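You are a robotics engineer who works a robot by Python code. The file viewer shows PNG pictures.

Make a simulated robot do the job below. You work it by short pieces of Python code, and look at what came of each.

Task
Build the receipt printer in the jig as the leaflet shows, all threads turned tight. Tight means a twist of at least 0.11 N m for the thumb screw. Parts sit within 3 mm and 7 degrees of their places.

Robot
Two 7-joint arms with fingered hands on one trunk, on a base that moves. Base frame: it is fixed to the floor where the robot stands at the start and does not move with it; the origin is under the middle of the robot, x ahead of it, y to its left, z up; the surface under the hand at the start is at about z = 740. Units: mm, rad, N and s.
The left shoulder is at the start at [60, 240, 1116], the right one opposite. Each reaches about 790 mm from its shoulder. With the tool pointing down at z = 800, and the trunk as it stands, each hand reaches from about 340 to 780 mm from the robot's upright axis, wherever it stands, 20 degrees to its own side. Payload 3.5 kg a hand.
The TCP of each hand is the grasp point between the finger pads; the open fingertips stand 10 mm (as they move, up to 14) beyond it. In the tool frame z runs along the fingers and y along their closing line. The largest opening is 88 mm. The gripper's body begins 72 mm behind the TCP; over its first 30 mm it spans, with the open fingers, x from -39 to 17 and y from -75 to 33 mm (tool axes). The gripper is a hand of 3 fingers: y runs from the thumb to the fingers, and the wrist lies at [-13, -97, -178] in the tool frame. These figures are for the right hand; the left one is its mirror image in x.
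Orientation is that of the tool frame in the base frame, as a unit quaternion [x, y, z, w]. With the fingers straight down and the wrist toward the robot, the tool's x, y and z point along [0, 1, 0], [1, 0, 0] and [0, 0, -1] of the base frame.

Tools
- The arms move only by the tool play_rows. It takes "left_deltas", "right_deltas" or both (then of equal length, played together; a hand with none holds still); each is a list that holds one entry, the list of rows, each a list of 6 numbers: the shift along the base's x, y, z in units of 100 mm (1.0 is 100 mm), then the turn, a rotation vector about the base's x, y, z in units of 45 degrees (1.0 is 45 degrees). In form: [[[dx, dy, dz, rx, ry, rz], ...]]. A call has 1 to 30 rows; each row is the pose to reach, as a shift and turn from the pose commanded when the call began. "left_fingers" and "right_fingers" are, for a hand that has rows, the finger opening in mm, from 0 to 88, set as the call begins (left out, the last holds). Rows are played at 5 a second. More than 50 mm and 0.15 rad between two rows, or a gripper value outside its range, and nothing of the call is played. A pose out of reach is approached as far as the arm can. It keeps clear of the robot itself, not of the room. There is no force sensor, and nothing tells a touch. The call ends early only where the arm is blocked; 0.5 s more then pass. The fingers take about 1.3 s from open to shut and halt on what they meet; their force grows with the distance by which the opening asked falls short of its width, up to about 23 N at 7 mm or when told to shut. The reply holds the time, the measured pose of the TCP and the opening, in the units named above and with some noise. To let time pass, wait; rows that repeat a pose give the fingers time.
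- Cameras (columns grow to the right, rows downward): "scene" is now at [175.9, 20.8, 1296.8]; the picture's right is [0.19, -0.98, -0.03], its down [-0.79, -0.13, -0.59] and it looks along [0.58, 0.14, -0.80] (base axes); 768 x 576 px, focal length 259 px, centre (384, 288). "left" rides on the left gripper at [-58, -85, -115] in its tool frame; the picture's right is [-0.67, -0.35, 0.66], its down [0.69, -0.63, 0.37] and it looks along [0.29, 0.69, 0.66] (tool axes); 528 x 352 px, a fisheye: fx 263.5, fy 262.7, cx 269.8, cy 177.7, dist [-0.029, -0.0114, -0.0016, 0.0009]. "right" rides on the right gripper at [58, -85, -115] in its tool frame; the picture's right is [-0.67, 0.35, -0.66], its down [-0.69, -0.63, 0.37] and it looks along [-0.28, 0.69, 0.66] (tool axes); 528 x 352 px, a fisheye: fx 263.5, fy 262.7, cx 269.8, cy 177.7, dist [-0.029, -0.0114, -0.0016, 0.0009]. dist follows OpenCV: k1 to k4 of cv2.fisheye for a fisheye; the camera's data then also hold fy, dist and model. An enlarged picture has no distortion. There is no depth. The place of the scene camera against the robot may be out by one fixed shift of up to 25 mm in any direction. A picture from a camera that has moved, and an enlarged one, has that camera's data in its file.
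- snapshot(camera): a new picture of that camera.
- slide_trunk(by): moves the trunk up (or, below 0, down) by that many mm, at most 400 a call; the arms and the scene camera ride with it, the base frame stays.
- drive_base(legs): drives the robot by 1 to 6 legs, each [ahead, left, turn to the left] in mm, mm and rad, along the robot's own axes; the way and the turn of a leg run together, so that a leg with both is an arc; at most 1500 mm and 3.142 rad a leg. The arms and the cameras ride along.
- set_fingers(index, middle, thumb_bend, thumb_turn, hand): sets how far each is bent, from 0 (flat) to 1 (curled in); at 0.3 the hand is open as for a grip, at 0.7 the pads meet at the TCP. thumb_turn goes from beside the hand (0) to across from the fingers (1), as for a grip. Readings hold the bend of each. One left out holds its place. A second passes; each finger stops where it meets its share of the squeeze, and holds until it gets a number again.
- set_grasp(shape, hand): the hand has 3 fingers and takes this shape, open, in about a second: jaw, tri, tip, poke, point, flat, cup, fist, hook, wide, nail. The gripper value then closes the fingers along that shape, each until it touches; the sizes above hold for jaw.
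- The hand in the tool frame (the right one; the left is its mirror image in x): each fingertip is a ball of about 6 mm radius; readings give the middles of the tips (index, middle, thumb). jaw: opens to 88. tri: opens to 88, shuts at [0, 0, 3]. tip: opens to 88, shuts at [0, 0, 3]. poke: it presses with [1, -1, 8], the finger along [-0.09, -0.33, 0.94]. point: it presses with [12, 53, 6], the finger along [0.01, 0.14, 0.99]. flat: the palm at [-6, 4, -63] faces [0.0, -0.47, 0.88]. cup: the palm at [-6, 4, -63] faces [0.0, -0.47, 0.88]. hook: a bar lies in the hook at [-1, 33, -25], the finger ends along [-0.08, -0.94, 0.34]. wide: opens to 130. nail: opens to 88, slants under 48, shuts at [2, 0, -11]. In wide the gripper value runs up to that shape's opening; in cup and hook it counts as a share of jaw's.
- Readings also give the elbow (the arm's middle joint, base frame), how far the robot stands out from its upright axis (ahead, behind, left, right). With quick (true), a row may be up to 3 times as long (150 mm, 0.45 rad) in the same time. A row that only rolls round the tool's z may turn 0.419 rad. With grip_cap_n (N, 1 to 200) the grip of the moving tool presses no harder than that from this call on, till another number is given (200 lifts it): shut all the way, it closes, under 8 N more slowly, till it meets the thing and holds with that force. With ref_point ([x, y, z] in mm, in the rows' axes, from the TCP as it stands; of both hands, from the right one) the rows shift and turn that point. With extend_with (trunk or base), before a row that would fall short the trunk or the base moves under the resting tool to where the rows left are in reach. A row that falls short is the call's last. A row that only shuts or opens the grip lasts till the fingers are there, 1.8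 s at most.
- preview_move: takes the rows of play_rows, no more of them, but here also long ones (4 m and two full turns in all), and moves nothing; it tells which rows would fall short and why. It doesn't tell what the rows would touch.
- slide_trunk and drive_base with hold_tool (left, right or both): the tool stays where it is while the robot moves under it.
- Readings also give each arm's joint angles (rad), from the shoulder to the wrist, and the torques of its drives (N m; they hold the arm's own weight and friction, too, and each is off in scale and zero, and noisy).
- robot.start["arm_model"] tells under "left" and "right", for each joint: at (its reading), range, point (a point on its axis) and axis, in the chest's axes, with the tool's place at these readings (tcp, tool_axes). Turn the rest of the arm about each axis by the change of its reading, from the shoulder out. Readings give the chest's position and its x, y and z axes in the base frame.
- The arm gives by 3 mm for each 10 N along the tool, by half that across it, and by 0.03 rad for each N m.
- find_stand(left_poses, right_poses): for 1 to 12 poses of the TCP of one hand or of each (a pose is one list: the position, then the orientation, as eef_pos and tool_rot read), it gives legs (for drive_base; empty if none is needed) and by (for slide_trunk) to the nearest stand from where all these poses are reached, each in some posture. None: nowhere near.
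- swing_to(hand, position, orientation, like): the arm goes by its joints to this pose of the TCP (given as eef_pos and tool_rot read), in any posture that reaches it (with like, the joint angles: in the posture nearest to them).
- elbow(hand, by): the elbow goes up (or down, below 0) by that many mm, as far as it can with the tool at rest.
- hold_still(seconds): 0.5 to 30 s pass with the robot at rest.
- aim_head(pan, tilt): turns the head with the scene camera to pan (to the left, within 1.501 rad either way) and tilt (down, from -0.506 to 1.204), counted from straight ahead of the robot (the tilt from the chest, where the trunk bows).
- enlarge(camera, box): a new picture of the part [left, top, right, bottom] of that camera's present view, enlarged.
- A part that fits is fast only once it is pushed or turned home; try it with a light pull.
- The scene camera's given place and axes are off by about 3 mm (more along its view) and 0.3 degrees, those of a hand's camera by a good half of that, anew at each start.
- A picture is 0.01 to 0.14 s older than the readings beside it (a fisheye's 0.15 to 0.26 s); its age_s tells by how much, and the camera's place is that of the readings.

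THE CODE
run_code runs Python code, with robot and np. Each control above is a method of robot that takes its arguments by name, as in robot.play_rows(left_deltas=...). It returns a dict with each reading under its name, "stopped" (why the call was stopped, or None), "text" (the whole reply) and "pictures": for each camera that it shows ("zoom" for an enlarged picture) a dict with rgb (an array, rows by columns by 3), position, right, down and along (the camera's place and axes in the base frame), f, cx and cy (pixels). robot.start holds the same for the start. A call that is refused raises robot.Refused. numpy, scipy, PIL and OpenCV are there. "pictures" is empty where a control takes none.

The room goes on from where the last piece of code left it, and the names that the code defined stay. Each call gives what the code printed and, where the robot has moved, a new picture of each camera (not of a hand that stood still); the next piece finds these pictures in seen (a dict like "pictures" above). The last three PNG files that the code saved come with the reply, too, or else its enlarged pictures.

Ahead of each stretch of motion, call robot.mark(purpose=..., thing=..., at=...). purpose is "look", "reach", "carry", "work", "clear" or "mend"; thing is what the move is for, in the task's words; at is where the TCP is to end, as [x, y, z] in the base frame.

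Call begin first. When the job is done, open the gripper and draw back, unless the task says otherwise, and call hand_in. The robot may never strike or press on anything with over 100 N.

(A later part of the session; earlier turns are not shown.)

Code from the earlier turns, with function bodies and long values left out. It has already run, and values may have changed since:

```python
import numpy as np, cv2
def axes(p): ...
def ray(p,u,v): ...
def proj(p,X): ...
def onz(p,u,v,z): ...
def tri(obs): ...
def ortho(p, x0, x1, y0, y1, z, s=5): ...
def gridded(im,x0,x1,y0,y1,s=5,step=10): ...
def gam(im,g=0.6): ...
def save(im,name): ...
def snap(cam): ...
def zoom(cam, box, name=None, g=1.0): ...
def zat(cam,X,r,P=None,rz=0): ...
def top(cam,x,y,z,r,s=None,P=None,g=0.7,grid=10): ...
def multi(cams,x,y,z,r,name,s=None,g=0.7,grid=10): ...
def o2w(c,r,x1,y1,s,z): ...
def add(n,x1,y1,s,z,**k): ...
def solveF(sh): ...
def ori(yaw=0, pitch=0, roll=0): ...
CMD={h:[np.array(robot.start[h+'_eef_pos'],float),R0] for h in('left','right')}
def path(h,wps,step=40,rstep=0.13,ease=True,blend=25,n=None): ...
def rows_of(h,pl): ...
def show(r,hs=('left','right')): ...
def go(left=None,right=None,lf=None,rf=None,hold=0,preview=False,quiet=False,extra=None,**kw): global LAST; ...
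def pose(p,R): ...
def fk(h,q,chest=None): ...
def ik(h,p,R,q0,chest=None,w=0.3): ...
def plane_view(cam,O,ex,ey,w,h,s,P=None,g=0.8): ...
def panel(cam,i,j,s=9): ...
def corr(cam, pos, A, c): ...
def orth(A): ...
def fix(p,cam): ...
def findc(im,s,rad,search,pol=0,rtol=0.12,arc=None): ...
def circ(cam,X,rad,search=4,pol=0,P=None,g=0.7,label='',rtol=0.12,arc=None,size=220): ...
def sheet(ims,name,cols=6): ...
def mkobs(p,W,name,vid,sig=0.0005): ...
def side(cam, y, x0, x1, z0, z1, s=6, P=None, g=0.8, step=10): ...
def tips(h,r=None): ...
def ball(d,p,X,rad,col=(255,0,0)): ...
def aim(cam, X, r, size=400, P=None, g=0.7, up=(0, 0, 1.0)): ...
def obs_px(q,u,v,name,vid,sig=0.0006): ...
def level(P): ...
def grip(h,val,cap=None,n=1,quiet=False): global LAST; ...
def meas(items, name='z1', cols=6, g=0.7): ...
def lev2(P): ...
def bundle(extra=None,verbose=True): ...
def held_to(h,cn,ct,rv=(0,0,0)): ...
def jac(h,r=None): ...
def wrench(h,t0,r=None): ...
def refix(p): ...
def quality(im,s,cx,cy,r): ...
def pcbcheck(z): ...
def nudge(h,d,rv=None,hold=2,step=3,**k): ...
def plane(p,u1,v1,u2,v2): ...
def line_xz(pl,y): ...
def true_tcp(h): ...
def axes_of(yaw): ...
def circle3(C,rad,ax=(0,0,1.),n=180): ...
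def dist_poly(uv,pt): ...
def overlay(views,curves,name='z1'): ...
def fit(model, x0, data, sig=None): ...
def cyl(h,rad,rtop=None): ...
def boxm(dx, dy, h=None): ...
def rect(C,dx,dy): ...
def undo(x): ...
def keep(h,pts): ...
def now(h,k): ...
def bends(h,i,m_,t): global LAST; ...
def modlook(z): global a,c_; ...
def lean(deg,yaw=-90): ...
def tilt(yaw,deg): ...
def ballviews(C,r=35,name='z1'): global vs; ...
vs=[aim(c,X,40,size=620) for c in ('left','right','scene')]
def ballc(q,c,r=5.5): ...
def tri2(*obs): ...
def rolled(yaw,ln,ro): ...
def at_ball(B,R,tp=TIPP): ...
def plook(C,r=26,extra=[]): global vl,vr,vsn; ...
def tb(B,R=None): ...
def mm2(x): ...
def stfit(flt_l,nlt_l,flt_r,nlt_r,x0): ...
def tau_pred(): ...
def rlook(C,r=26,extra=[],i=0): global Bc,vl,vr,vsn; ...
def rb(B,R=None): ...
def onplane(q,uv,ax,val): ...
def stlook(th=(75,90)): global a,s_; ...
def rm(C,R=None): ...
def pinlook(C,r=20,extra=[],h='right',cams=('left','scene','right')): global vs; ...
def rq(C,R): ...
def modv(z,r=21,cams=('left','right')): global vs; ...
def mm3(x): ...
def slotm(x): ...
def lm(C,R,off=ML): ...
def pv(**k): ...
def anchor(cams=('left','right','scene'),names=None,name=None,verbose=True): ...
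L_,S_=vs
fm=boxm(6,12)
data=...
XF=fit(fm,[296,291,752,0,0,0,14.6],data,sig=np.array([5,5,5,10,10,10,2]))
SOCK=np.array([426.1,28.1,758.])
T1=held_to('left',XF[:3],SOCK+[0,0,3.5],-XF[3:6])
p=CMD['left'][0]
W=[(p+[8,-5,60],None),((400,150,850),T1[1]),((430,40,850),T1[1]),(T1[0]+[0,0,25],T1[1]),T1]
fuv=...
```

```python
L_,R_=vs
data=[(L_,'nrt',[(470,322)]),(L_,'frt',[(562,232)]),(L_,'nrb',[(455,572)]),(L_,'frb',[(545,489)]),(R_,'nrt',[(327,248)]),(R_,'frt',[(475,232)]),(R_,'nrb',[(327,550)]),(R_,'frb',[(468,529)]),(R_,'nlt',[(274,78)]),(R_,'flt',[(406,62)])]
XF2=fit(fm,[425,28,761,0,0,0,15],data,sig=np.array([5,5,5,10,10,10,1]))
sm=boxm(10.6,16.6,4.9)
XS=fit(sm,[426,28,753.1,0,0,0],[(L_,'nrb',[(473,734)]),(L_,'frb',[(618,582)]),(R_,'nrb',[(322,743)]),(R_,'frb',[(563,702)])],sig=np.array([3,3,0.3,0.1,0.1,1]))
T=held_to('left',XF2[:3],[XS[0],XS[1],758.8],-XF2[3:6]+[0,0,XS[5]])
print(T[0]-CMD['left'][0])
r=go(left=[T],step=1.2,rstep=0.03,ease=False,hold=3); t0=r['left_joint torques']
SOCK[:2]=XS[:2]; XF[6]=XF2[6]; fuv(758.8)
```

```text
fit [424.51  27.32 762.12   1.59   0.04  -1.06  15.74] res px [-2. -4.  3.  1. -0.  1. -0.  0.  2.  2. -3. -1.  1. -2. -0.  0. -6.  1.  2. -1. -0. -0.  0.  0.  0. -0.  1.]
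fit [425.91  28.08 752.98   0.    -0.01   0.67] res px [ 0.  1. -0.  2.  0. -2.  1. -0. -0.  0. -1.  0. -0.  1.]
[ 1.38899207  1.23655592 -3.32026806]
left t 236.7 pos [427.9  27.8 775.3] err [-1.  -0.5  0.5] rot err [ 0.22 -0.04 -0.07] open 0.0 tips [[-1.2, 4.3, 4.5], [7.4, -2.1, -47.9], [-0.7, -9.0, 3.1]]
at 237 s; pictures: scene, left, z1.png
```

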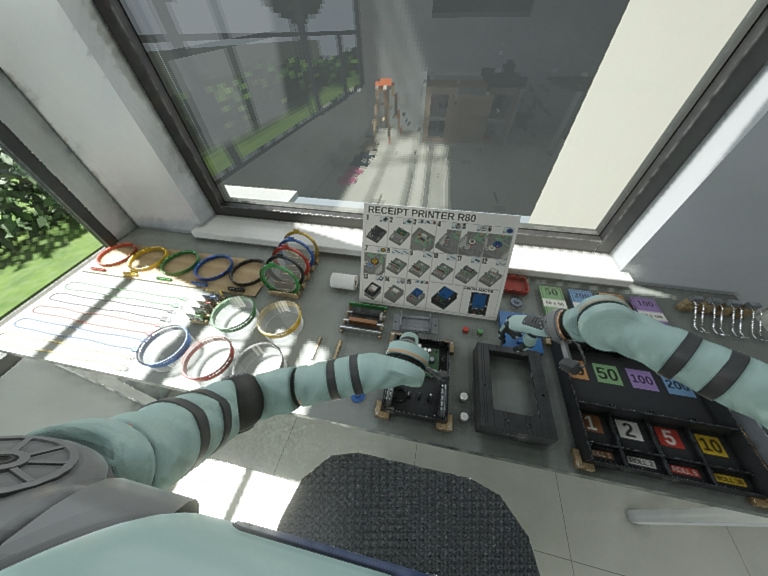

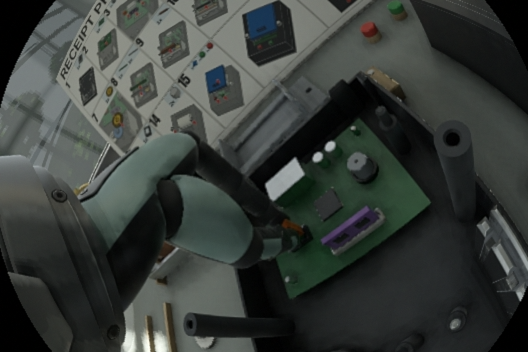

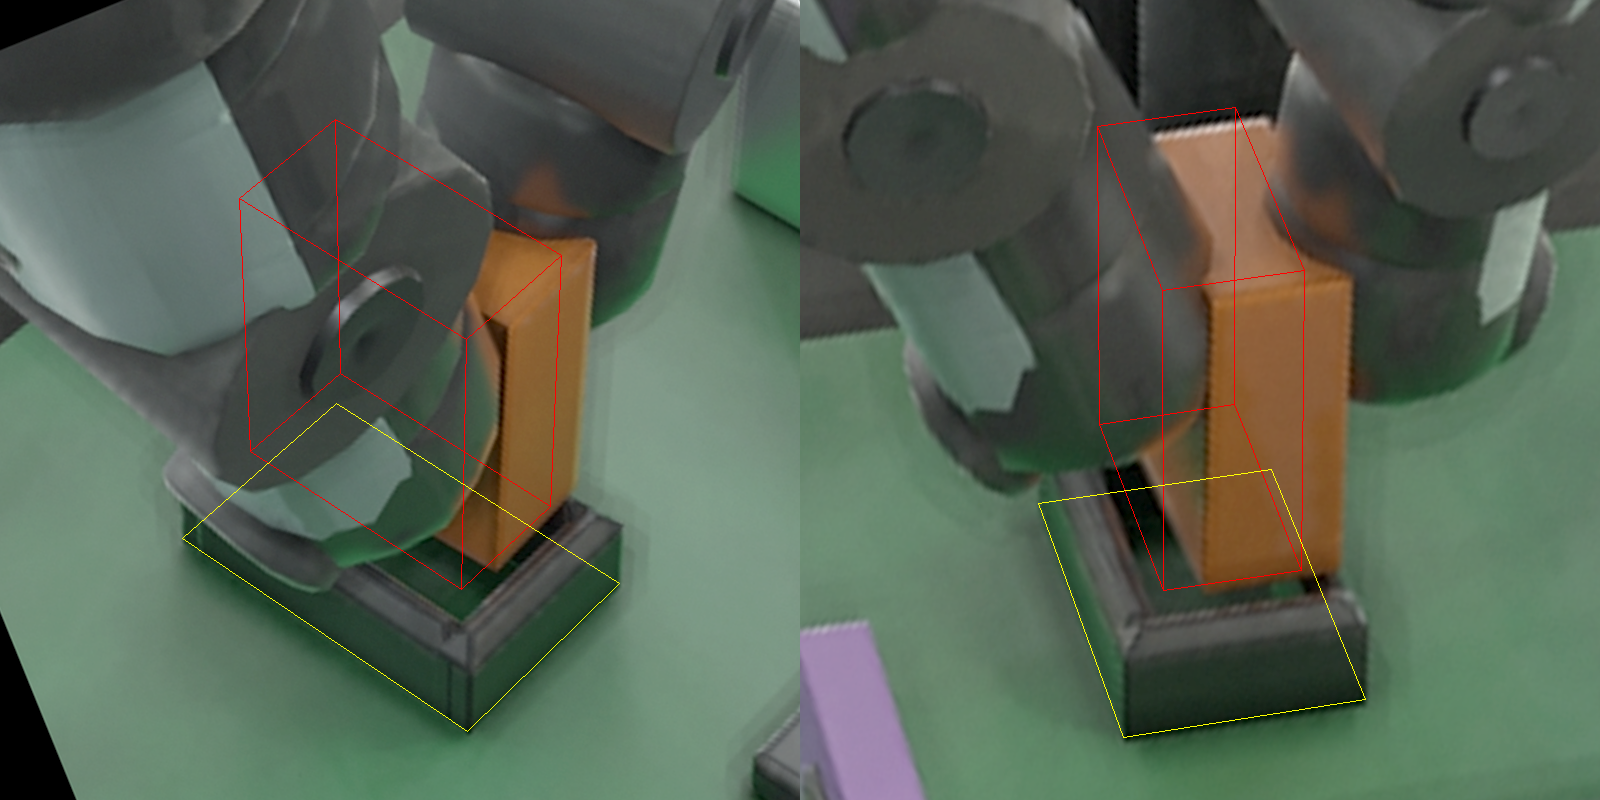

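```python
L_,R_=vs
data=[(L_,'nrt',[(508,327)]),(L_,'frt',[(597,243)]),(L_,'nrb',[(497,576)]),(L_,'frb',[(580,492)]),(R_,'nrt',[(410,295)]),(R_,'frt',[(553,280)]),(R_,'nrb',[(403,592)]),(R_,'frb',[(540,575)]),(R_,'flt',[(472,116)])]
XF2=fit(fm,[427,28,759,0,0,0,15.7],data,sig=np.array([5,5,5,10,10,10,0.5]))
d=np.r_[SOCK[:2]-XF2[:2],0]; print(d)
nudge('left',d*0.65,hold=3,step=0.6); fuv(758.8)
```

```text
fit [427.3   27.58 758.71   0.01   1.09   1.59  15.45] res px [ 0. -1.  1. -1. -1. -1.  0.  0.  0.  4. -2. -2.  0.  3. -0. -1.  0.  1.  0. -0. -0.  0.  0.  0. -1.]
[-1.39606937  0.50658535  0.        ]
left t 237.8 pos [428.2  28.5 774.6] err [ 0.2 -0.2 -0.2] rot err [0.29 0.04 0.01] open 0.0 tips [[-1.2, 4.3, 4.5], [7.4, -2.1, -47.9], [-0.9, -8.2, 3.1]]
   torques [8.49, -0.9, 3.45, 4.54, -0.32, -0.19, 0.1]
at 238 s; pictures: scene, z1.png
```

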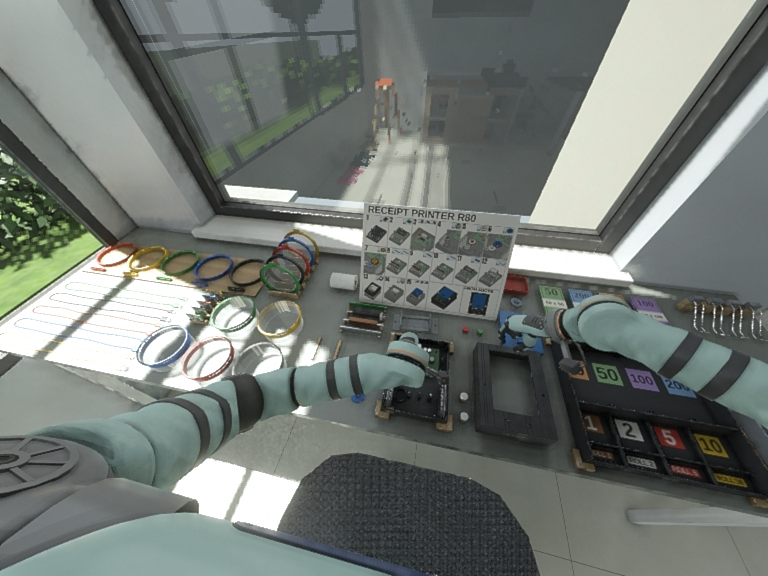

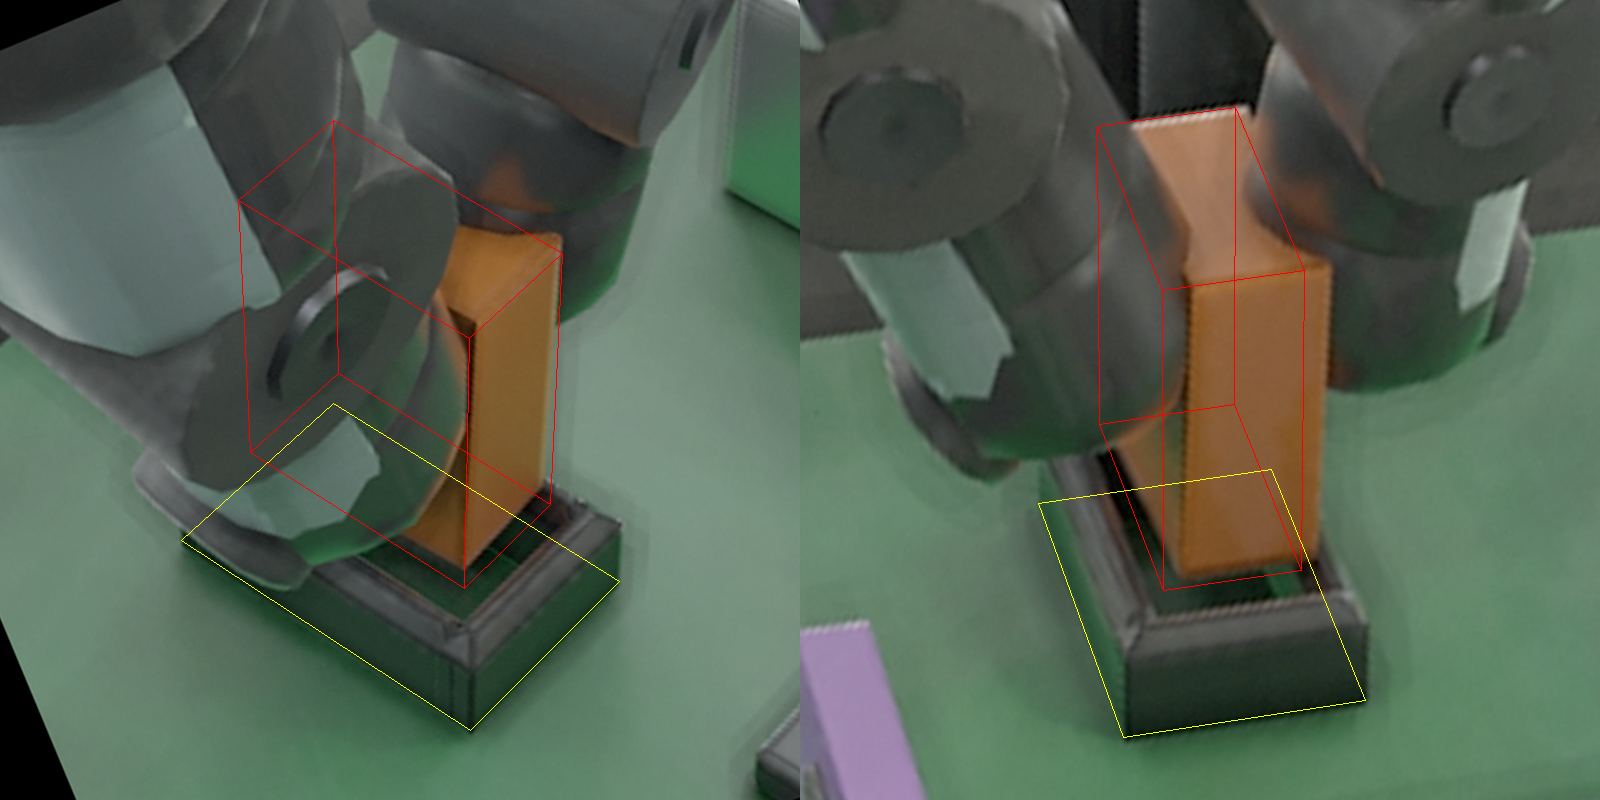

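```python
p=CMD['left'][0].copy()
robot.mark(purpose="work",thing="orange fuse",at=list((p+[-0.7,-0.4,-8]).round()))
r=go(left=[(p+[-0.7,-0.4,-0.8],None),(p+[-0.7,-0.4,-8],None)],step=1.3,blend=0,ease=False,hold=3); print(wrench('left',t0))
fuv(753.1)
```

```text
left t 239.9 pos [426.3  28.2 766.7] err [-1.  -0.1 -0.1] rot err [ 0.22 -0.04 -0.07] open 0.0 tips [[-1.2, 4.3, 4.5], [7.4, -2.1, -47.9], [-1.3, -7.5, 3.2]]
(array([-1.28,  0.88,  5.85, -0.1 ,  0.07, -0.07]), array([-1.4,  0.3,  5.5]))
at 240 s; pictures: scene, left, z1.png
```

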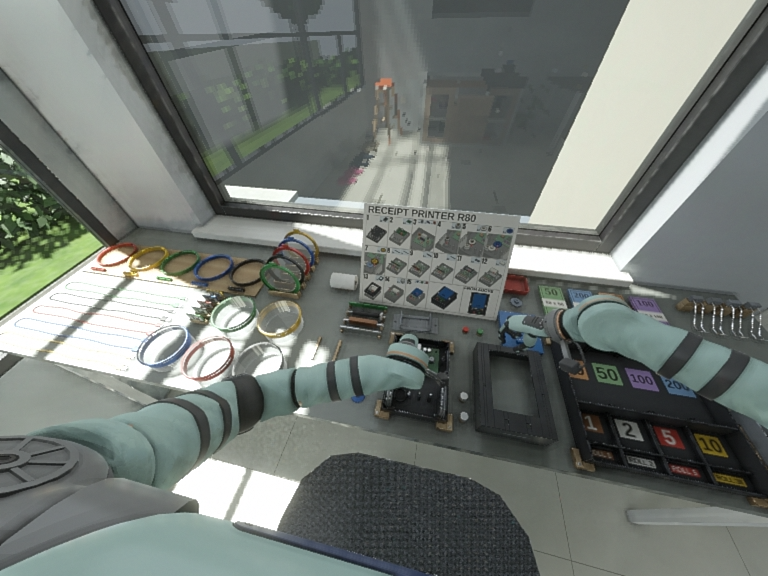

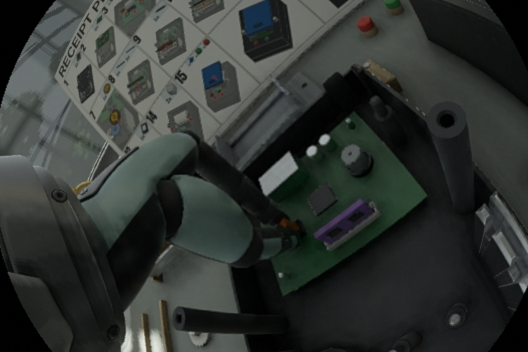

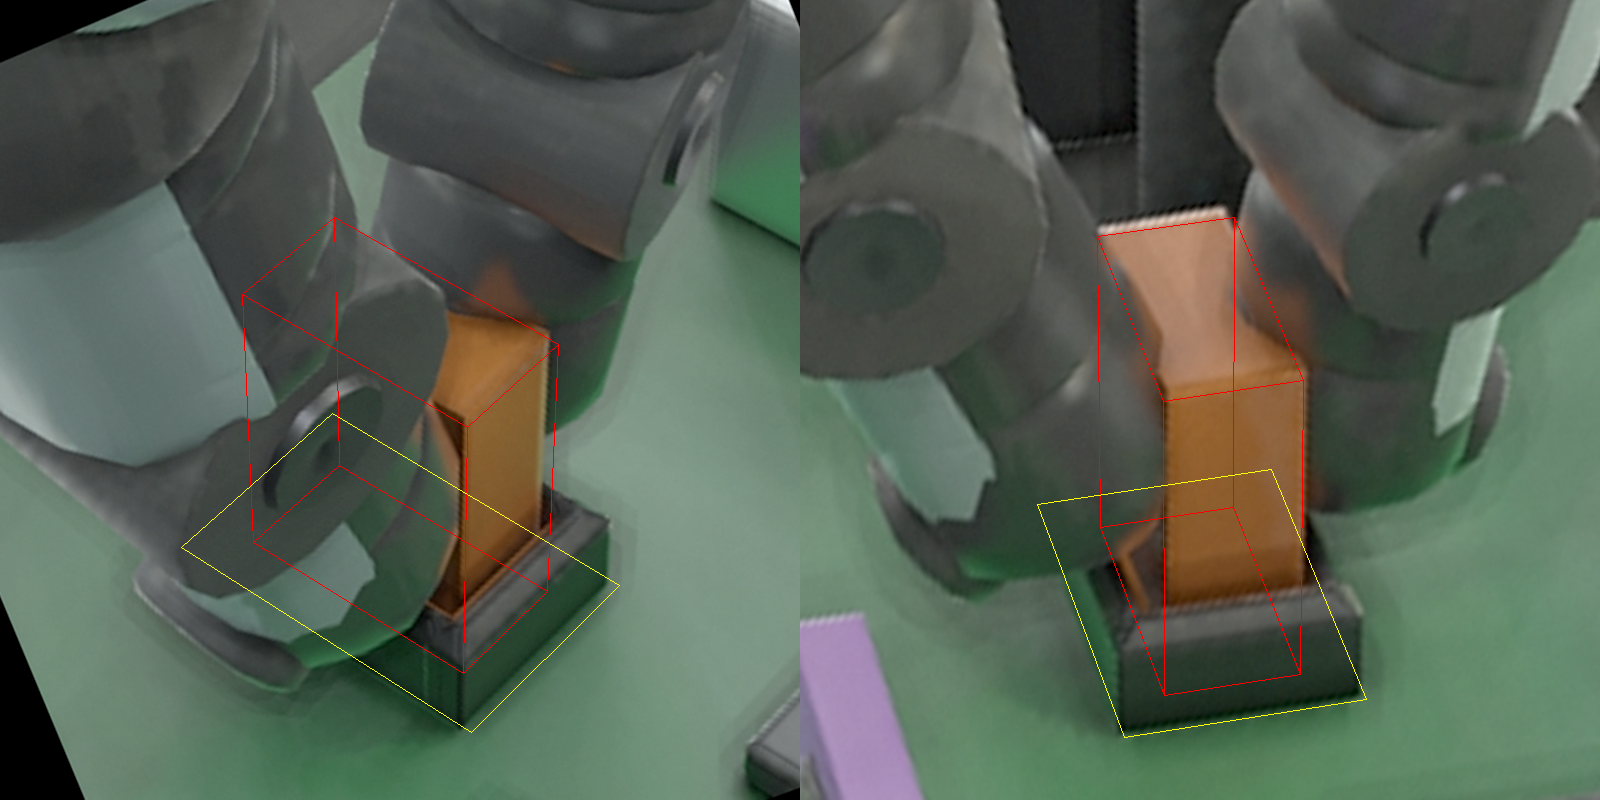

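```python
p=CMD['left'][0].copy()
r=go(left=[(p+[0,0,-1.5],None)],step=1.5,ease=False,hold=1); print(wrench('left',t0))
r=go(left=[(p+[0,0,3.8],None)],step=1.8,ease=False,hold=3); print(wrench('left',t0))
fuv(753.1)
```

```text
left t 240.7 pos [426.8  28.3 767.3] err [-0.5  0.   2. ] rot err [ 0.06 -0.05 -0.08] open 0.0 tips [[-1.2, 4.3, 4.5], [7.4, -2.1, -47.9], [0.2, -8.7, 3.1]]
(array([-3.5 ,  2.57,  8.72, -0.33, -0.3 , -0.13]), array([-2. ,  0.9,  8.5]))
left t 242.0 pos [427.1  28.8 770.8] err [-0.2  0.5  0.2] rot err [0.29 0.04 0.01] open 0.0 tips [[-0.7, 6.7, 3.9], [7.4, -2.1, -47.9], [-0.8, -7.9, 2.7]]
(array([-0.87, -0.05, -0.41, -0.  , -0.18,  0.05]), array([-0.2, -0. , -0.2]))
at 242 s; pictures: scene, z1.png
```

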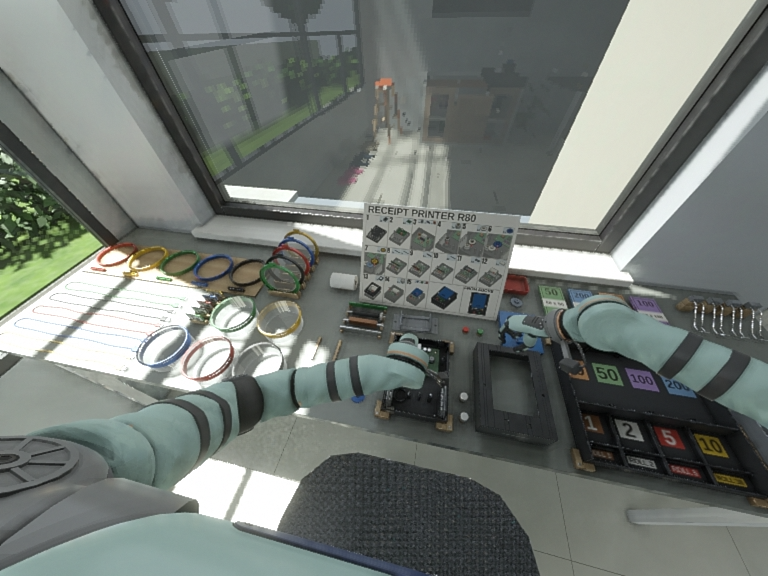

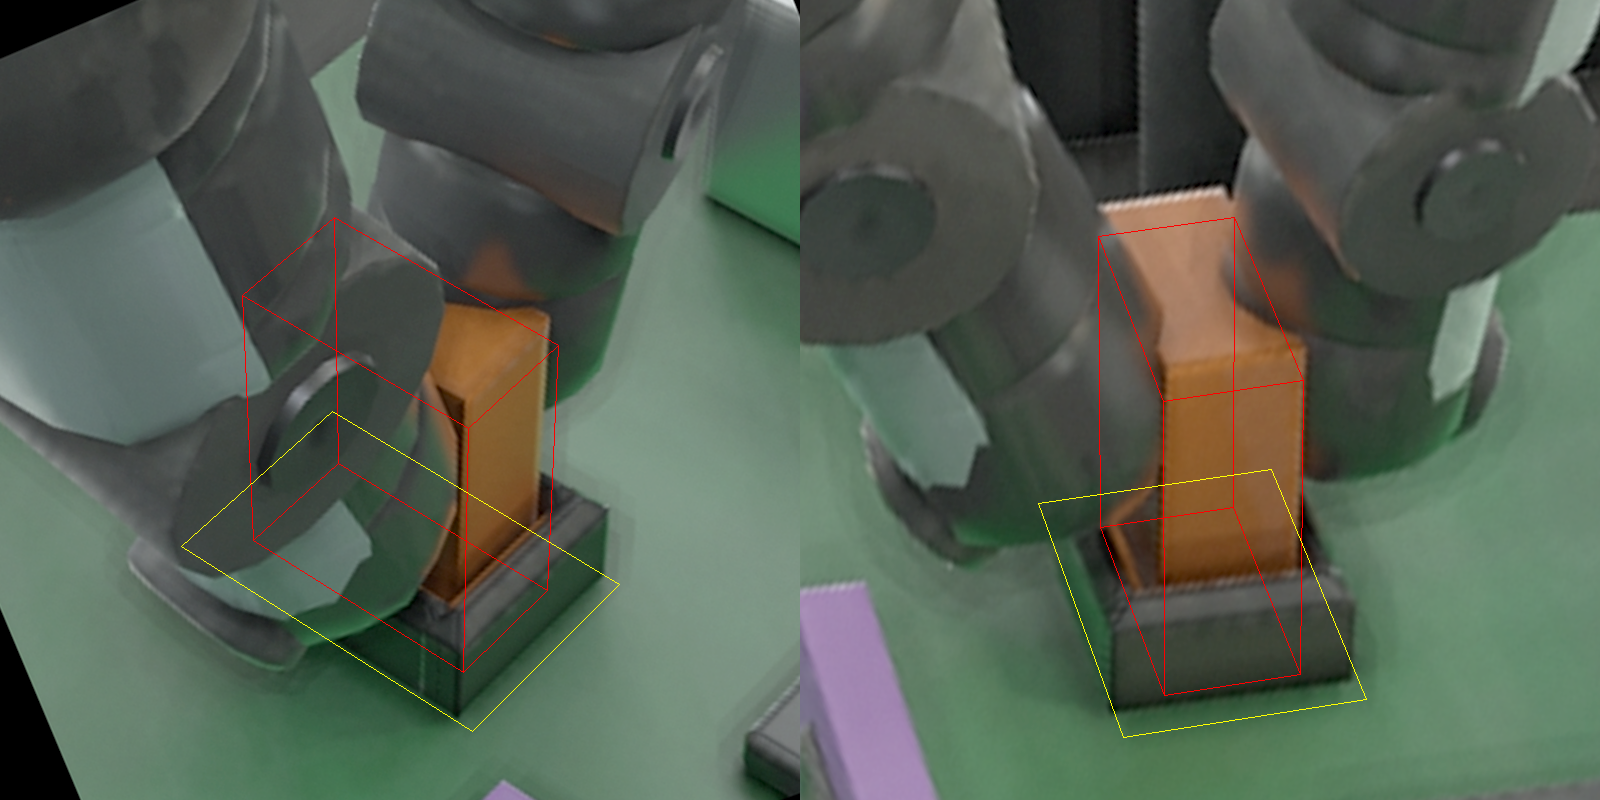

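```python
r=go(left=[(CMD['left'][0]+[0.9,-1.0,0.3],None)],step=0.35,ease=False,hold=3); print(wrench('left',t0))
fuv(753.1)
```

```text
left t 243.4 pos [427.3  26.7 771.5] err [-0.9 -0.6  0.6] rot err [0.29 0.04 0.01] open 0.0 tips [[-0.8, 4.6, 4.0], [7.4, -2.1, -47.9], [-0.8, -7.9, 2.7]]
(array([-1.94,  0.14, -0.86, -0.  , -0.13,  0.01]), array([-1.5,  0.2, -0.7]))
at 243 s; pictures: scene, z1.png
```

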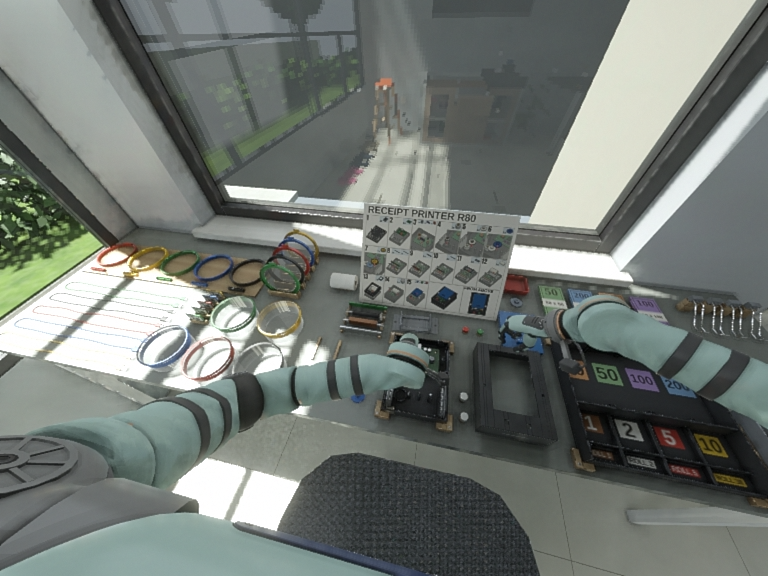

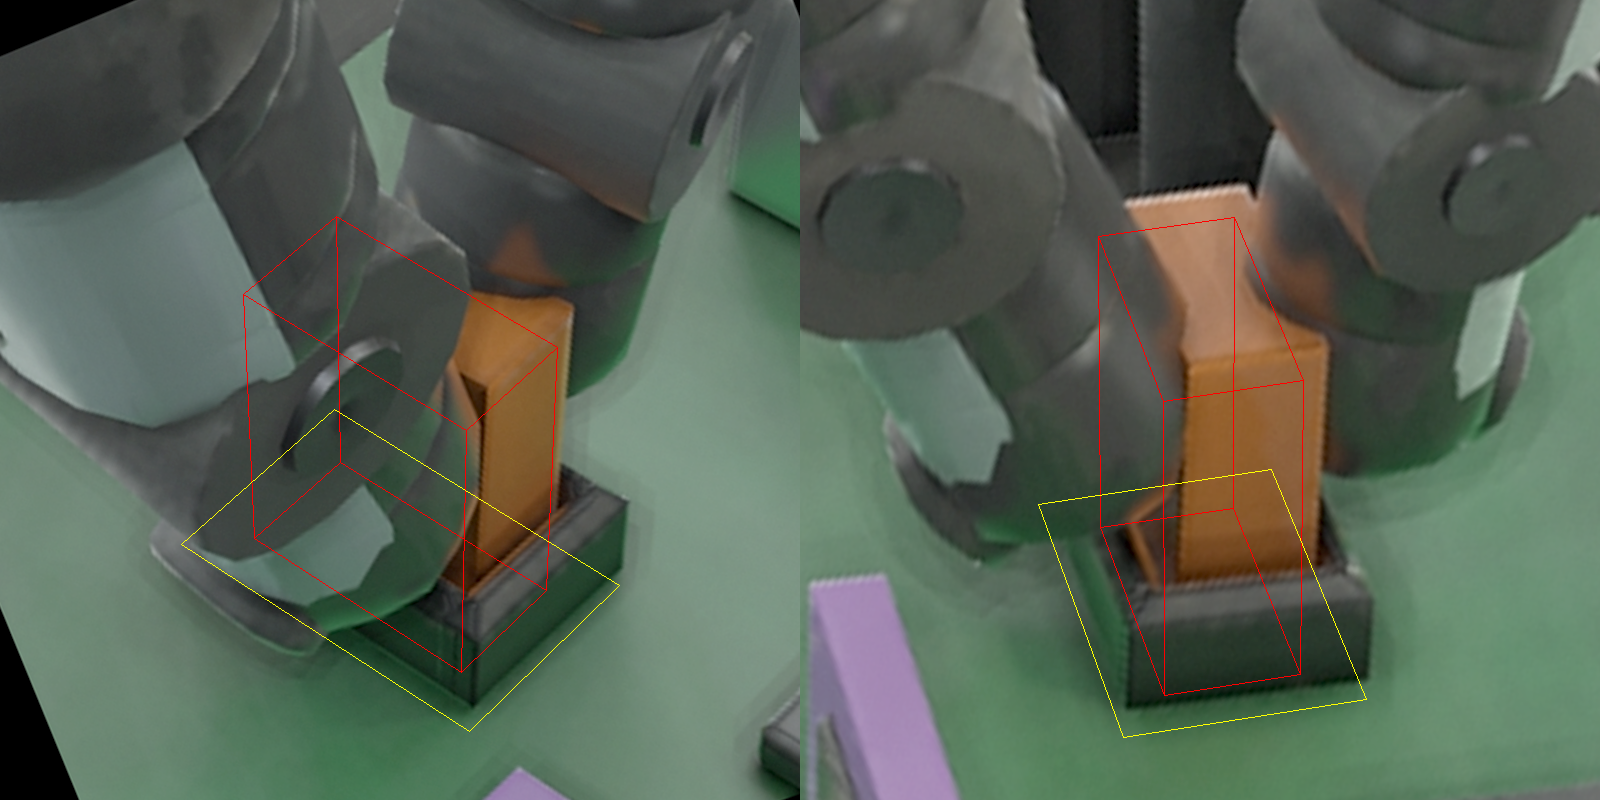

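```python
robot.mark(purpose="work",thing="circuit board",at=list((p+[0.3,-0.3,-8]).round()))
pz=p+[0.3,-0.3,0]
r=go(left=[(pz+[0,0,1],None)],step=1.6,ease=False,lf=0,hold=2,extra=dict(grip_cap_n=18)); print(wrench('left',t0))
for k in range(1,6):
    r=go(left=[(pz+[0,0,1-2.6*k],None)],step=1.3,ease=False,quiet=True); F=wrench('left',t0)[1]; print(k,F,r['left_eef_pos'],r['left_fingertips'])
    if F[2]>24: break
fuv(753.1)
```

```text
left t 244.5 pos [426.7  27.7 768.1] err [-0.9 -0.3  0.3] rot err [ 0.3  -0.12 -0.07] open 0.3 tips [[-1.3, 4.6, 3.1], [7.2, -1.9, -49.1], [-1.1, -6.8, 2.6]]
(array([-3.62,  2.57,  2.72, -0.5 , -0.01, -0.36]), array([-3. , -0.1,  1.8]))
1 [-4.2  0.4  5.9] [426.6, 27.6, 767.4] [[-1.3, 4.6, 3.1], [7.2, -1.9, -49.1], [-1.1, -6.8, 2.6]]
2 [-3.5  0.6  9.8] [426.5, 27.7, 767.3] [[-1.3, 4.6, 3.1], [7.2, -1.9, -49.1], [-1.1, -6.8, 2.6]]
3 [-4.8  1.4 15.5] [426.3, 27.9, 767.2] [[-1.3, 4.6, 3.1], [7.2, -1.9, -49.1], [-1.1, -6.8, 2.6]]
4 [-2.9  2.2 21.2] [426.1, 27.4, 766.1] [[-1.3, 4.6, 3.1], [7.2, -1.9, -49.1], [-0.1, -6.9, 2.9]]
5 [-5.3  3.5 25.2] [427.3, 27.1, 763.7] [[-0.5, 4.1, 3.2], [7.2, -1.9, -49.1], [0.1, -8.3, 1.6]]
at 247 s; pictures: scene, left, z1.png
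```

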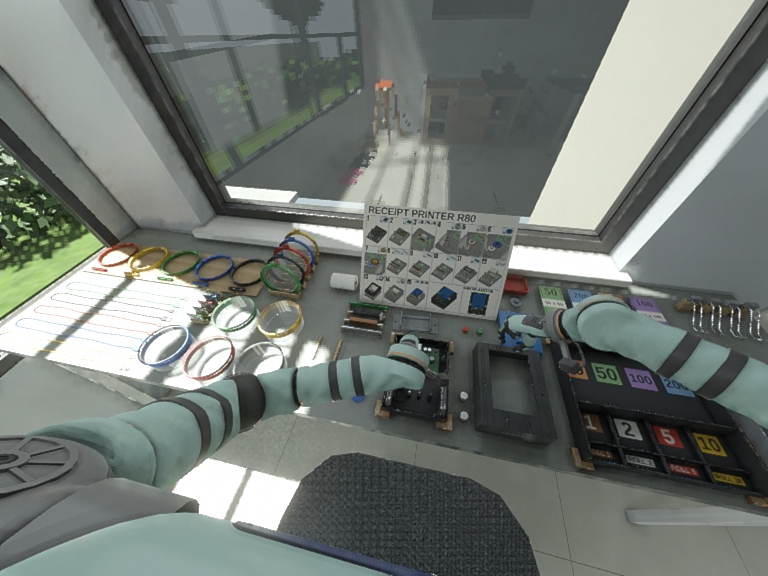

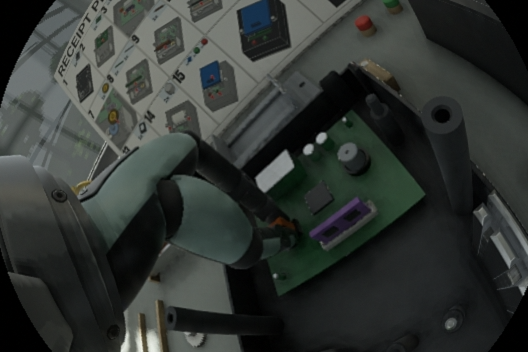

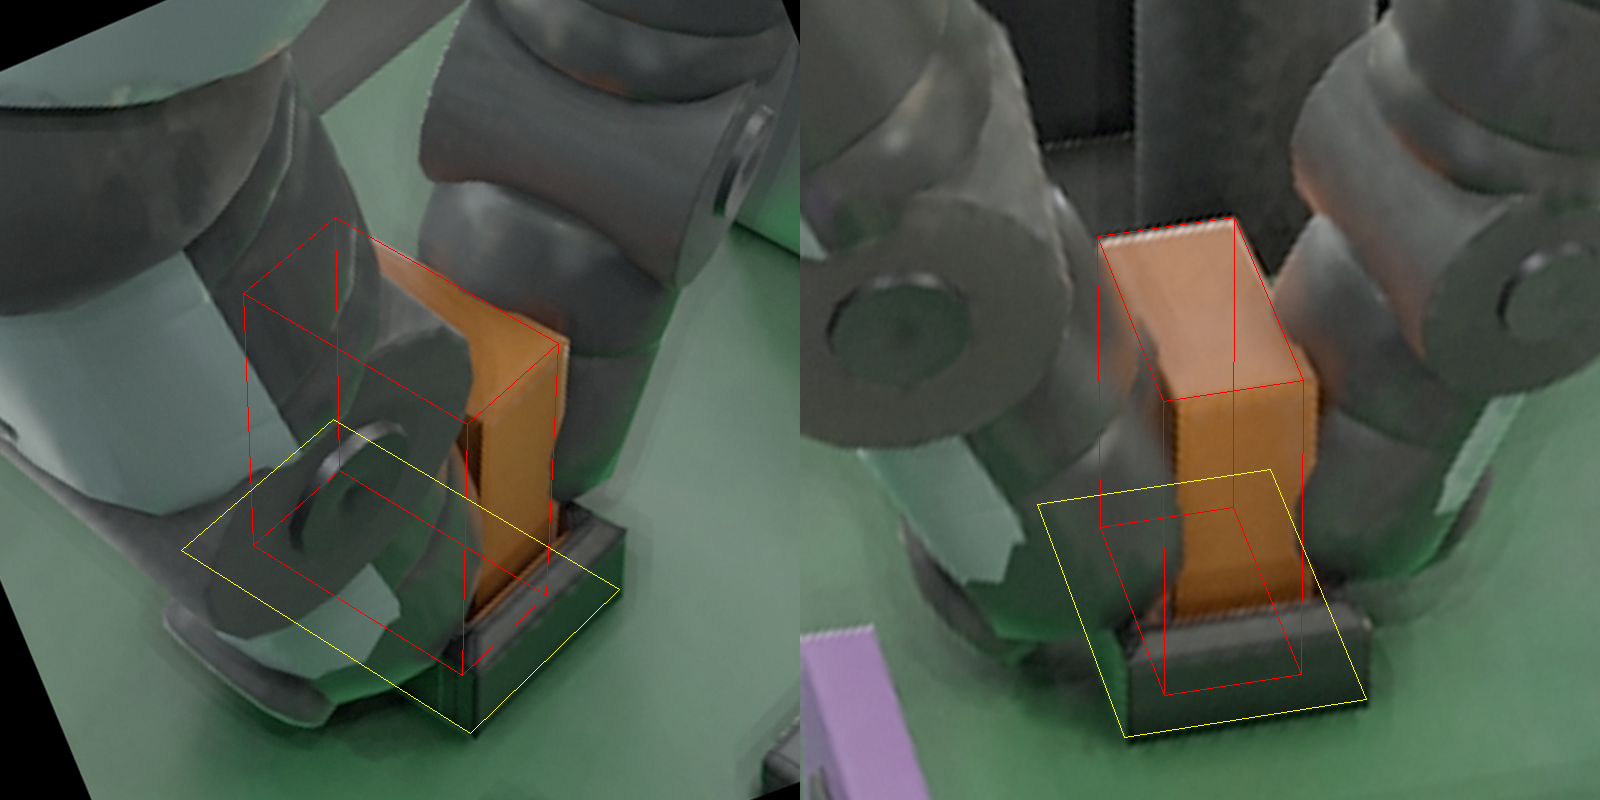

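```python
r=go(left=[(pz+[0,0,-3.5],None)],step=3,ease=False,quiet=True); print(wrench('left',t0)[1])
r=go(left=[(pz+[0,0,1.5],None)],step=1.3,ease=False,lf=0,hold=3,extra=dict(grip_cap_n=5)); print(wrench('left',t0)[1])
fuv(753.1)
```

```text
[-0.3 -1.2  5.7]
left t 249.8 pos [427.4  28.7 768.9] err [-0.2  0.7  0.6] rot err [ 0.14 -0.12  0.09] open 0.2 tips [[-1.4, 4.3, 4.4], [7.2, -1.9, -49.1], [-0.2, -9.0, 2.9]]
[-0.3 -0.8  0.1]
at 250 s; pictures: scene, left, z1.png
```

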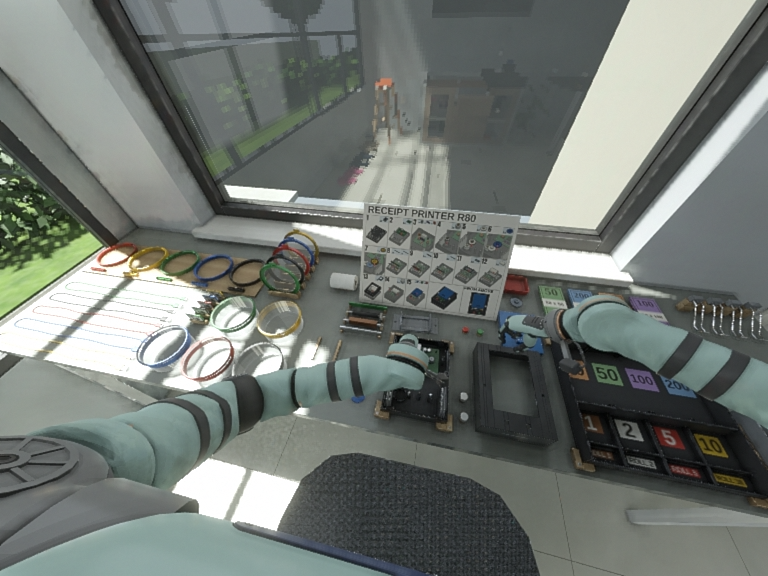

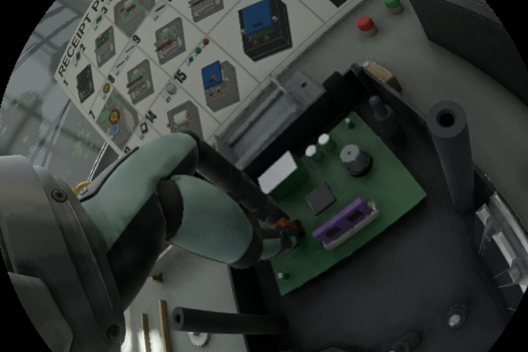

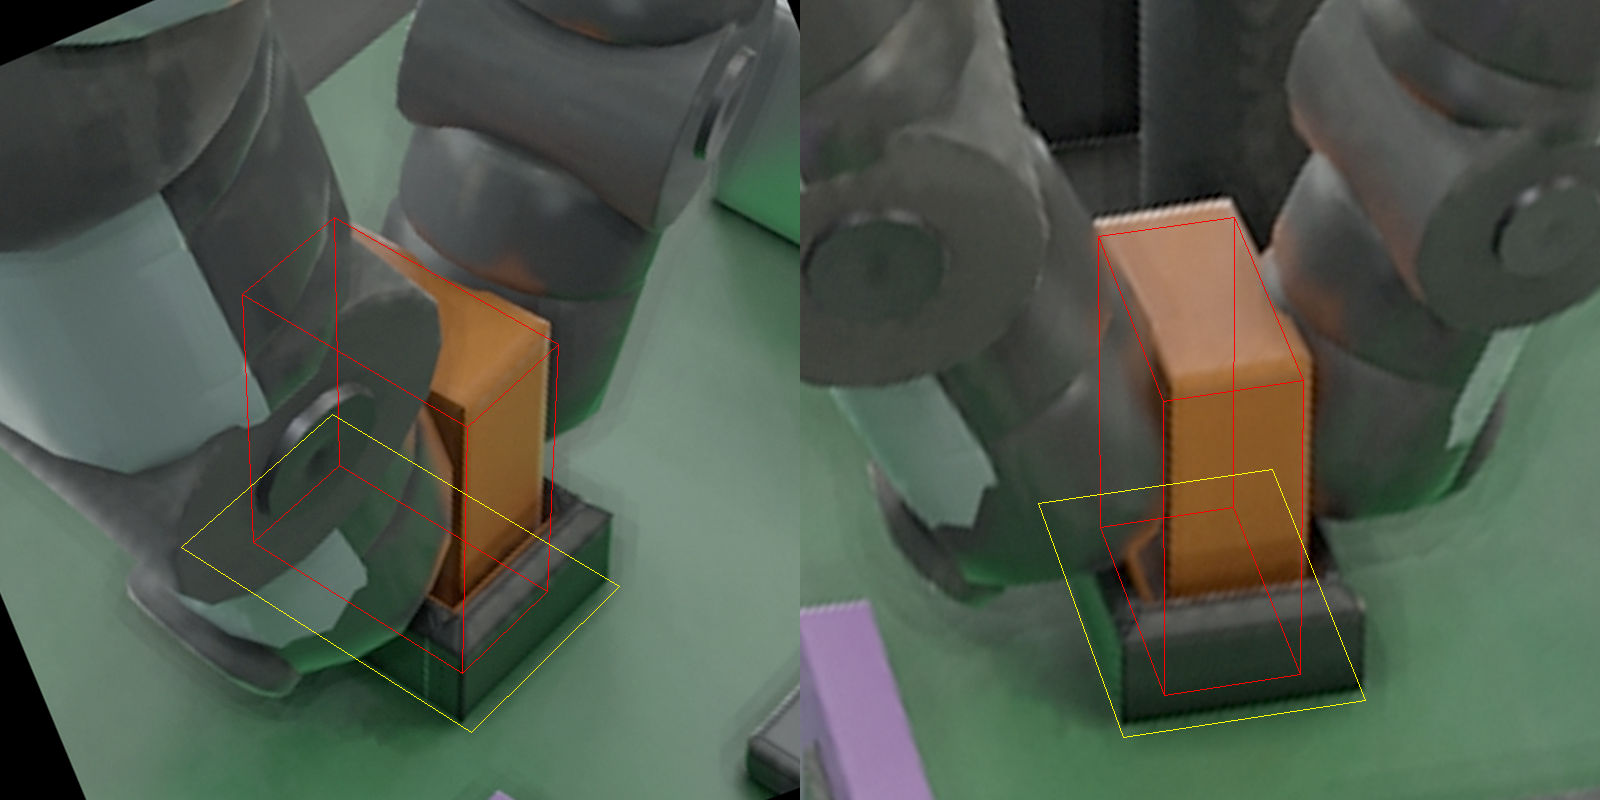

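```python
go(left=[(pz+[0,0,-2],None)],step=1.8,ease=False,quiet=True)
robot.mark(purpose="clear",thing="orange fuse",at=[380,200,850])
grip('left',20,n=1,quiet=True)
p=CMD['left'][0]
go(left=[(p+[0,0,85],None),((385,200,850),ori(-20))],blend=20,hold=2)
LAST=robot.set_grasp(shape='jaw',hand='left')
anchor()
im,_=top('scene',335,38,752,30,s=12,grid=5); im2,_=top('right',335,38,752,30,s=12,grid=5)
save(np.hstack([im,im2]),'z1')
save(np.hstack([aim('right',[420,0,760],50,size=800)['rgb'],aim('scene',[420,0,760],50,size=800)['rgb']]),'z2')
```

```text
left t 254.2 pos [385.1 202.  849.2] err [ 0.1  2.  -0.8] rot err [-0.12 -0.23 -0.2 ] open 20.7 tips [[1.3, 16.2, 2.5], [6.7, -3.7, -39.9], [0.0, -15.6, 2.0]]
left anchors ['postL', 'white', 'blue', 'yellow'] corr [-0.56 -0.17 -1.27] [-0.3 -0.1  0.6] res [0.04 0.02 0.14 0.11]
right anchors ['postR', 'nailBR', 'crR', 'white', 'screwA', 'screwB', 'nailFL'] corr [-0.33 -0.72 -0.28] [ 0.6  0.2 -0.2] res [0.03 0.03 0.   0.01 0.04 0.03 0.02]
scene anchors ['postL', 'postR', 'nailBR', 'nailFL', 'nailFR', 'crR', 'white', 'blue', 'screwA', 'screwB', 'yellow'] corr [-0.23  0.28 -0.06] [ 0.3  0.  -0.3] res [0.02 0.07 0.11 0.05 0.11 0.11 0.05 0.08 0.03 0.03 0.01]
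at 255 s; pictures: scene, left, z1.png, z2.png
```

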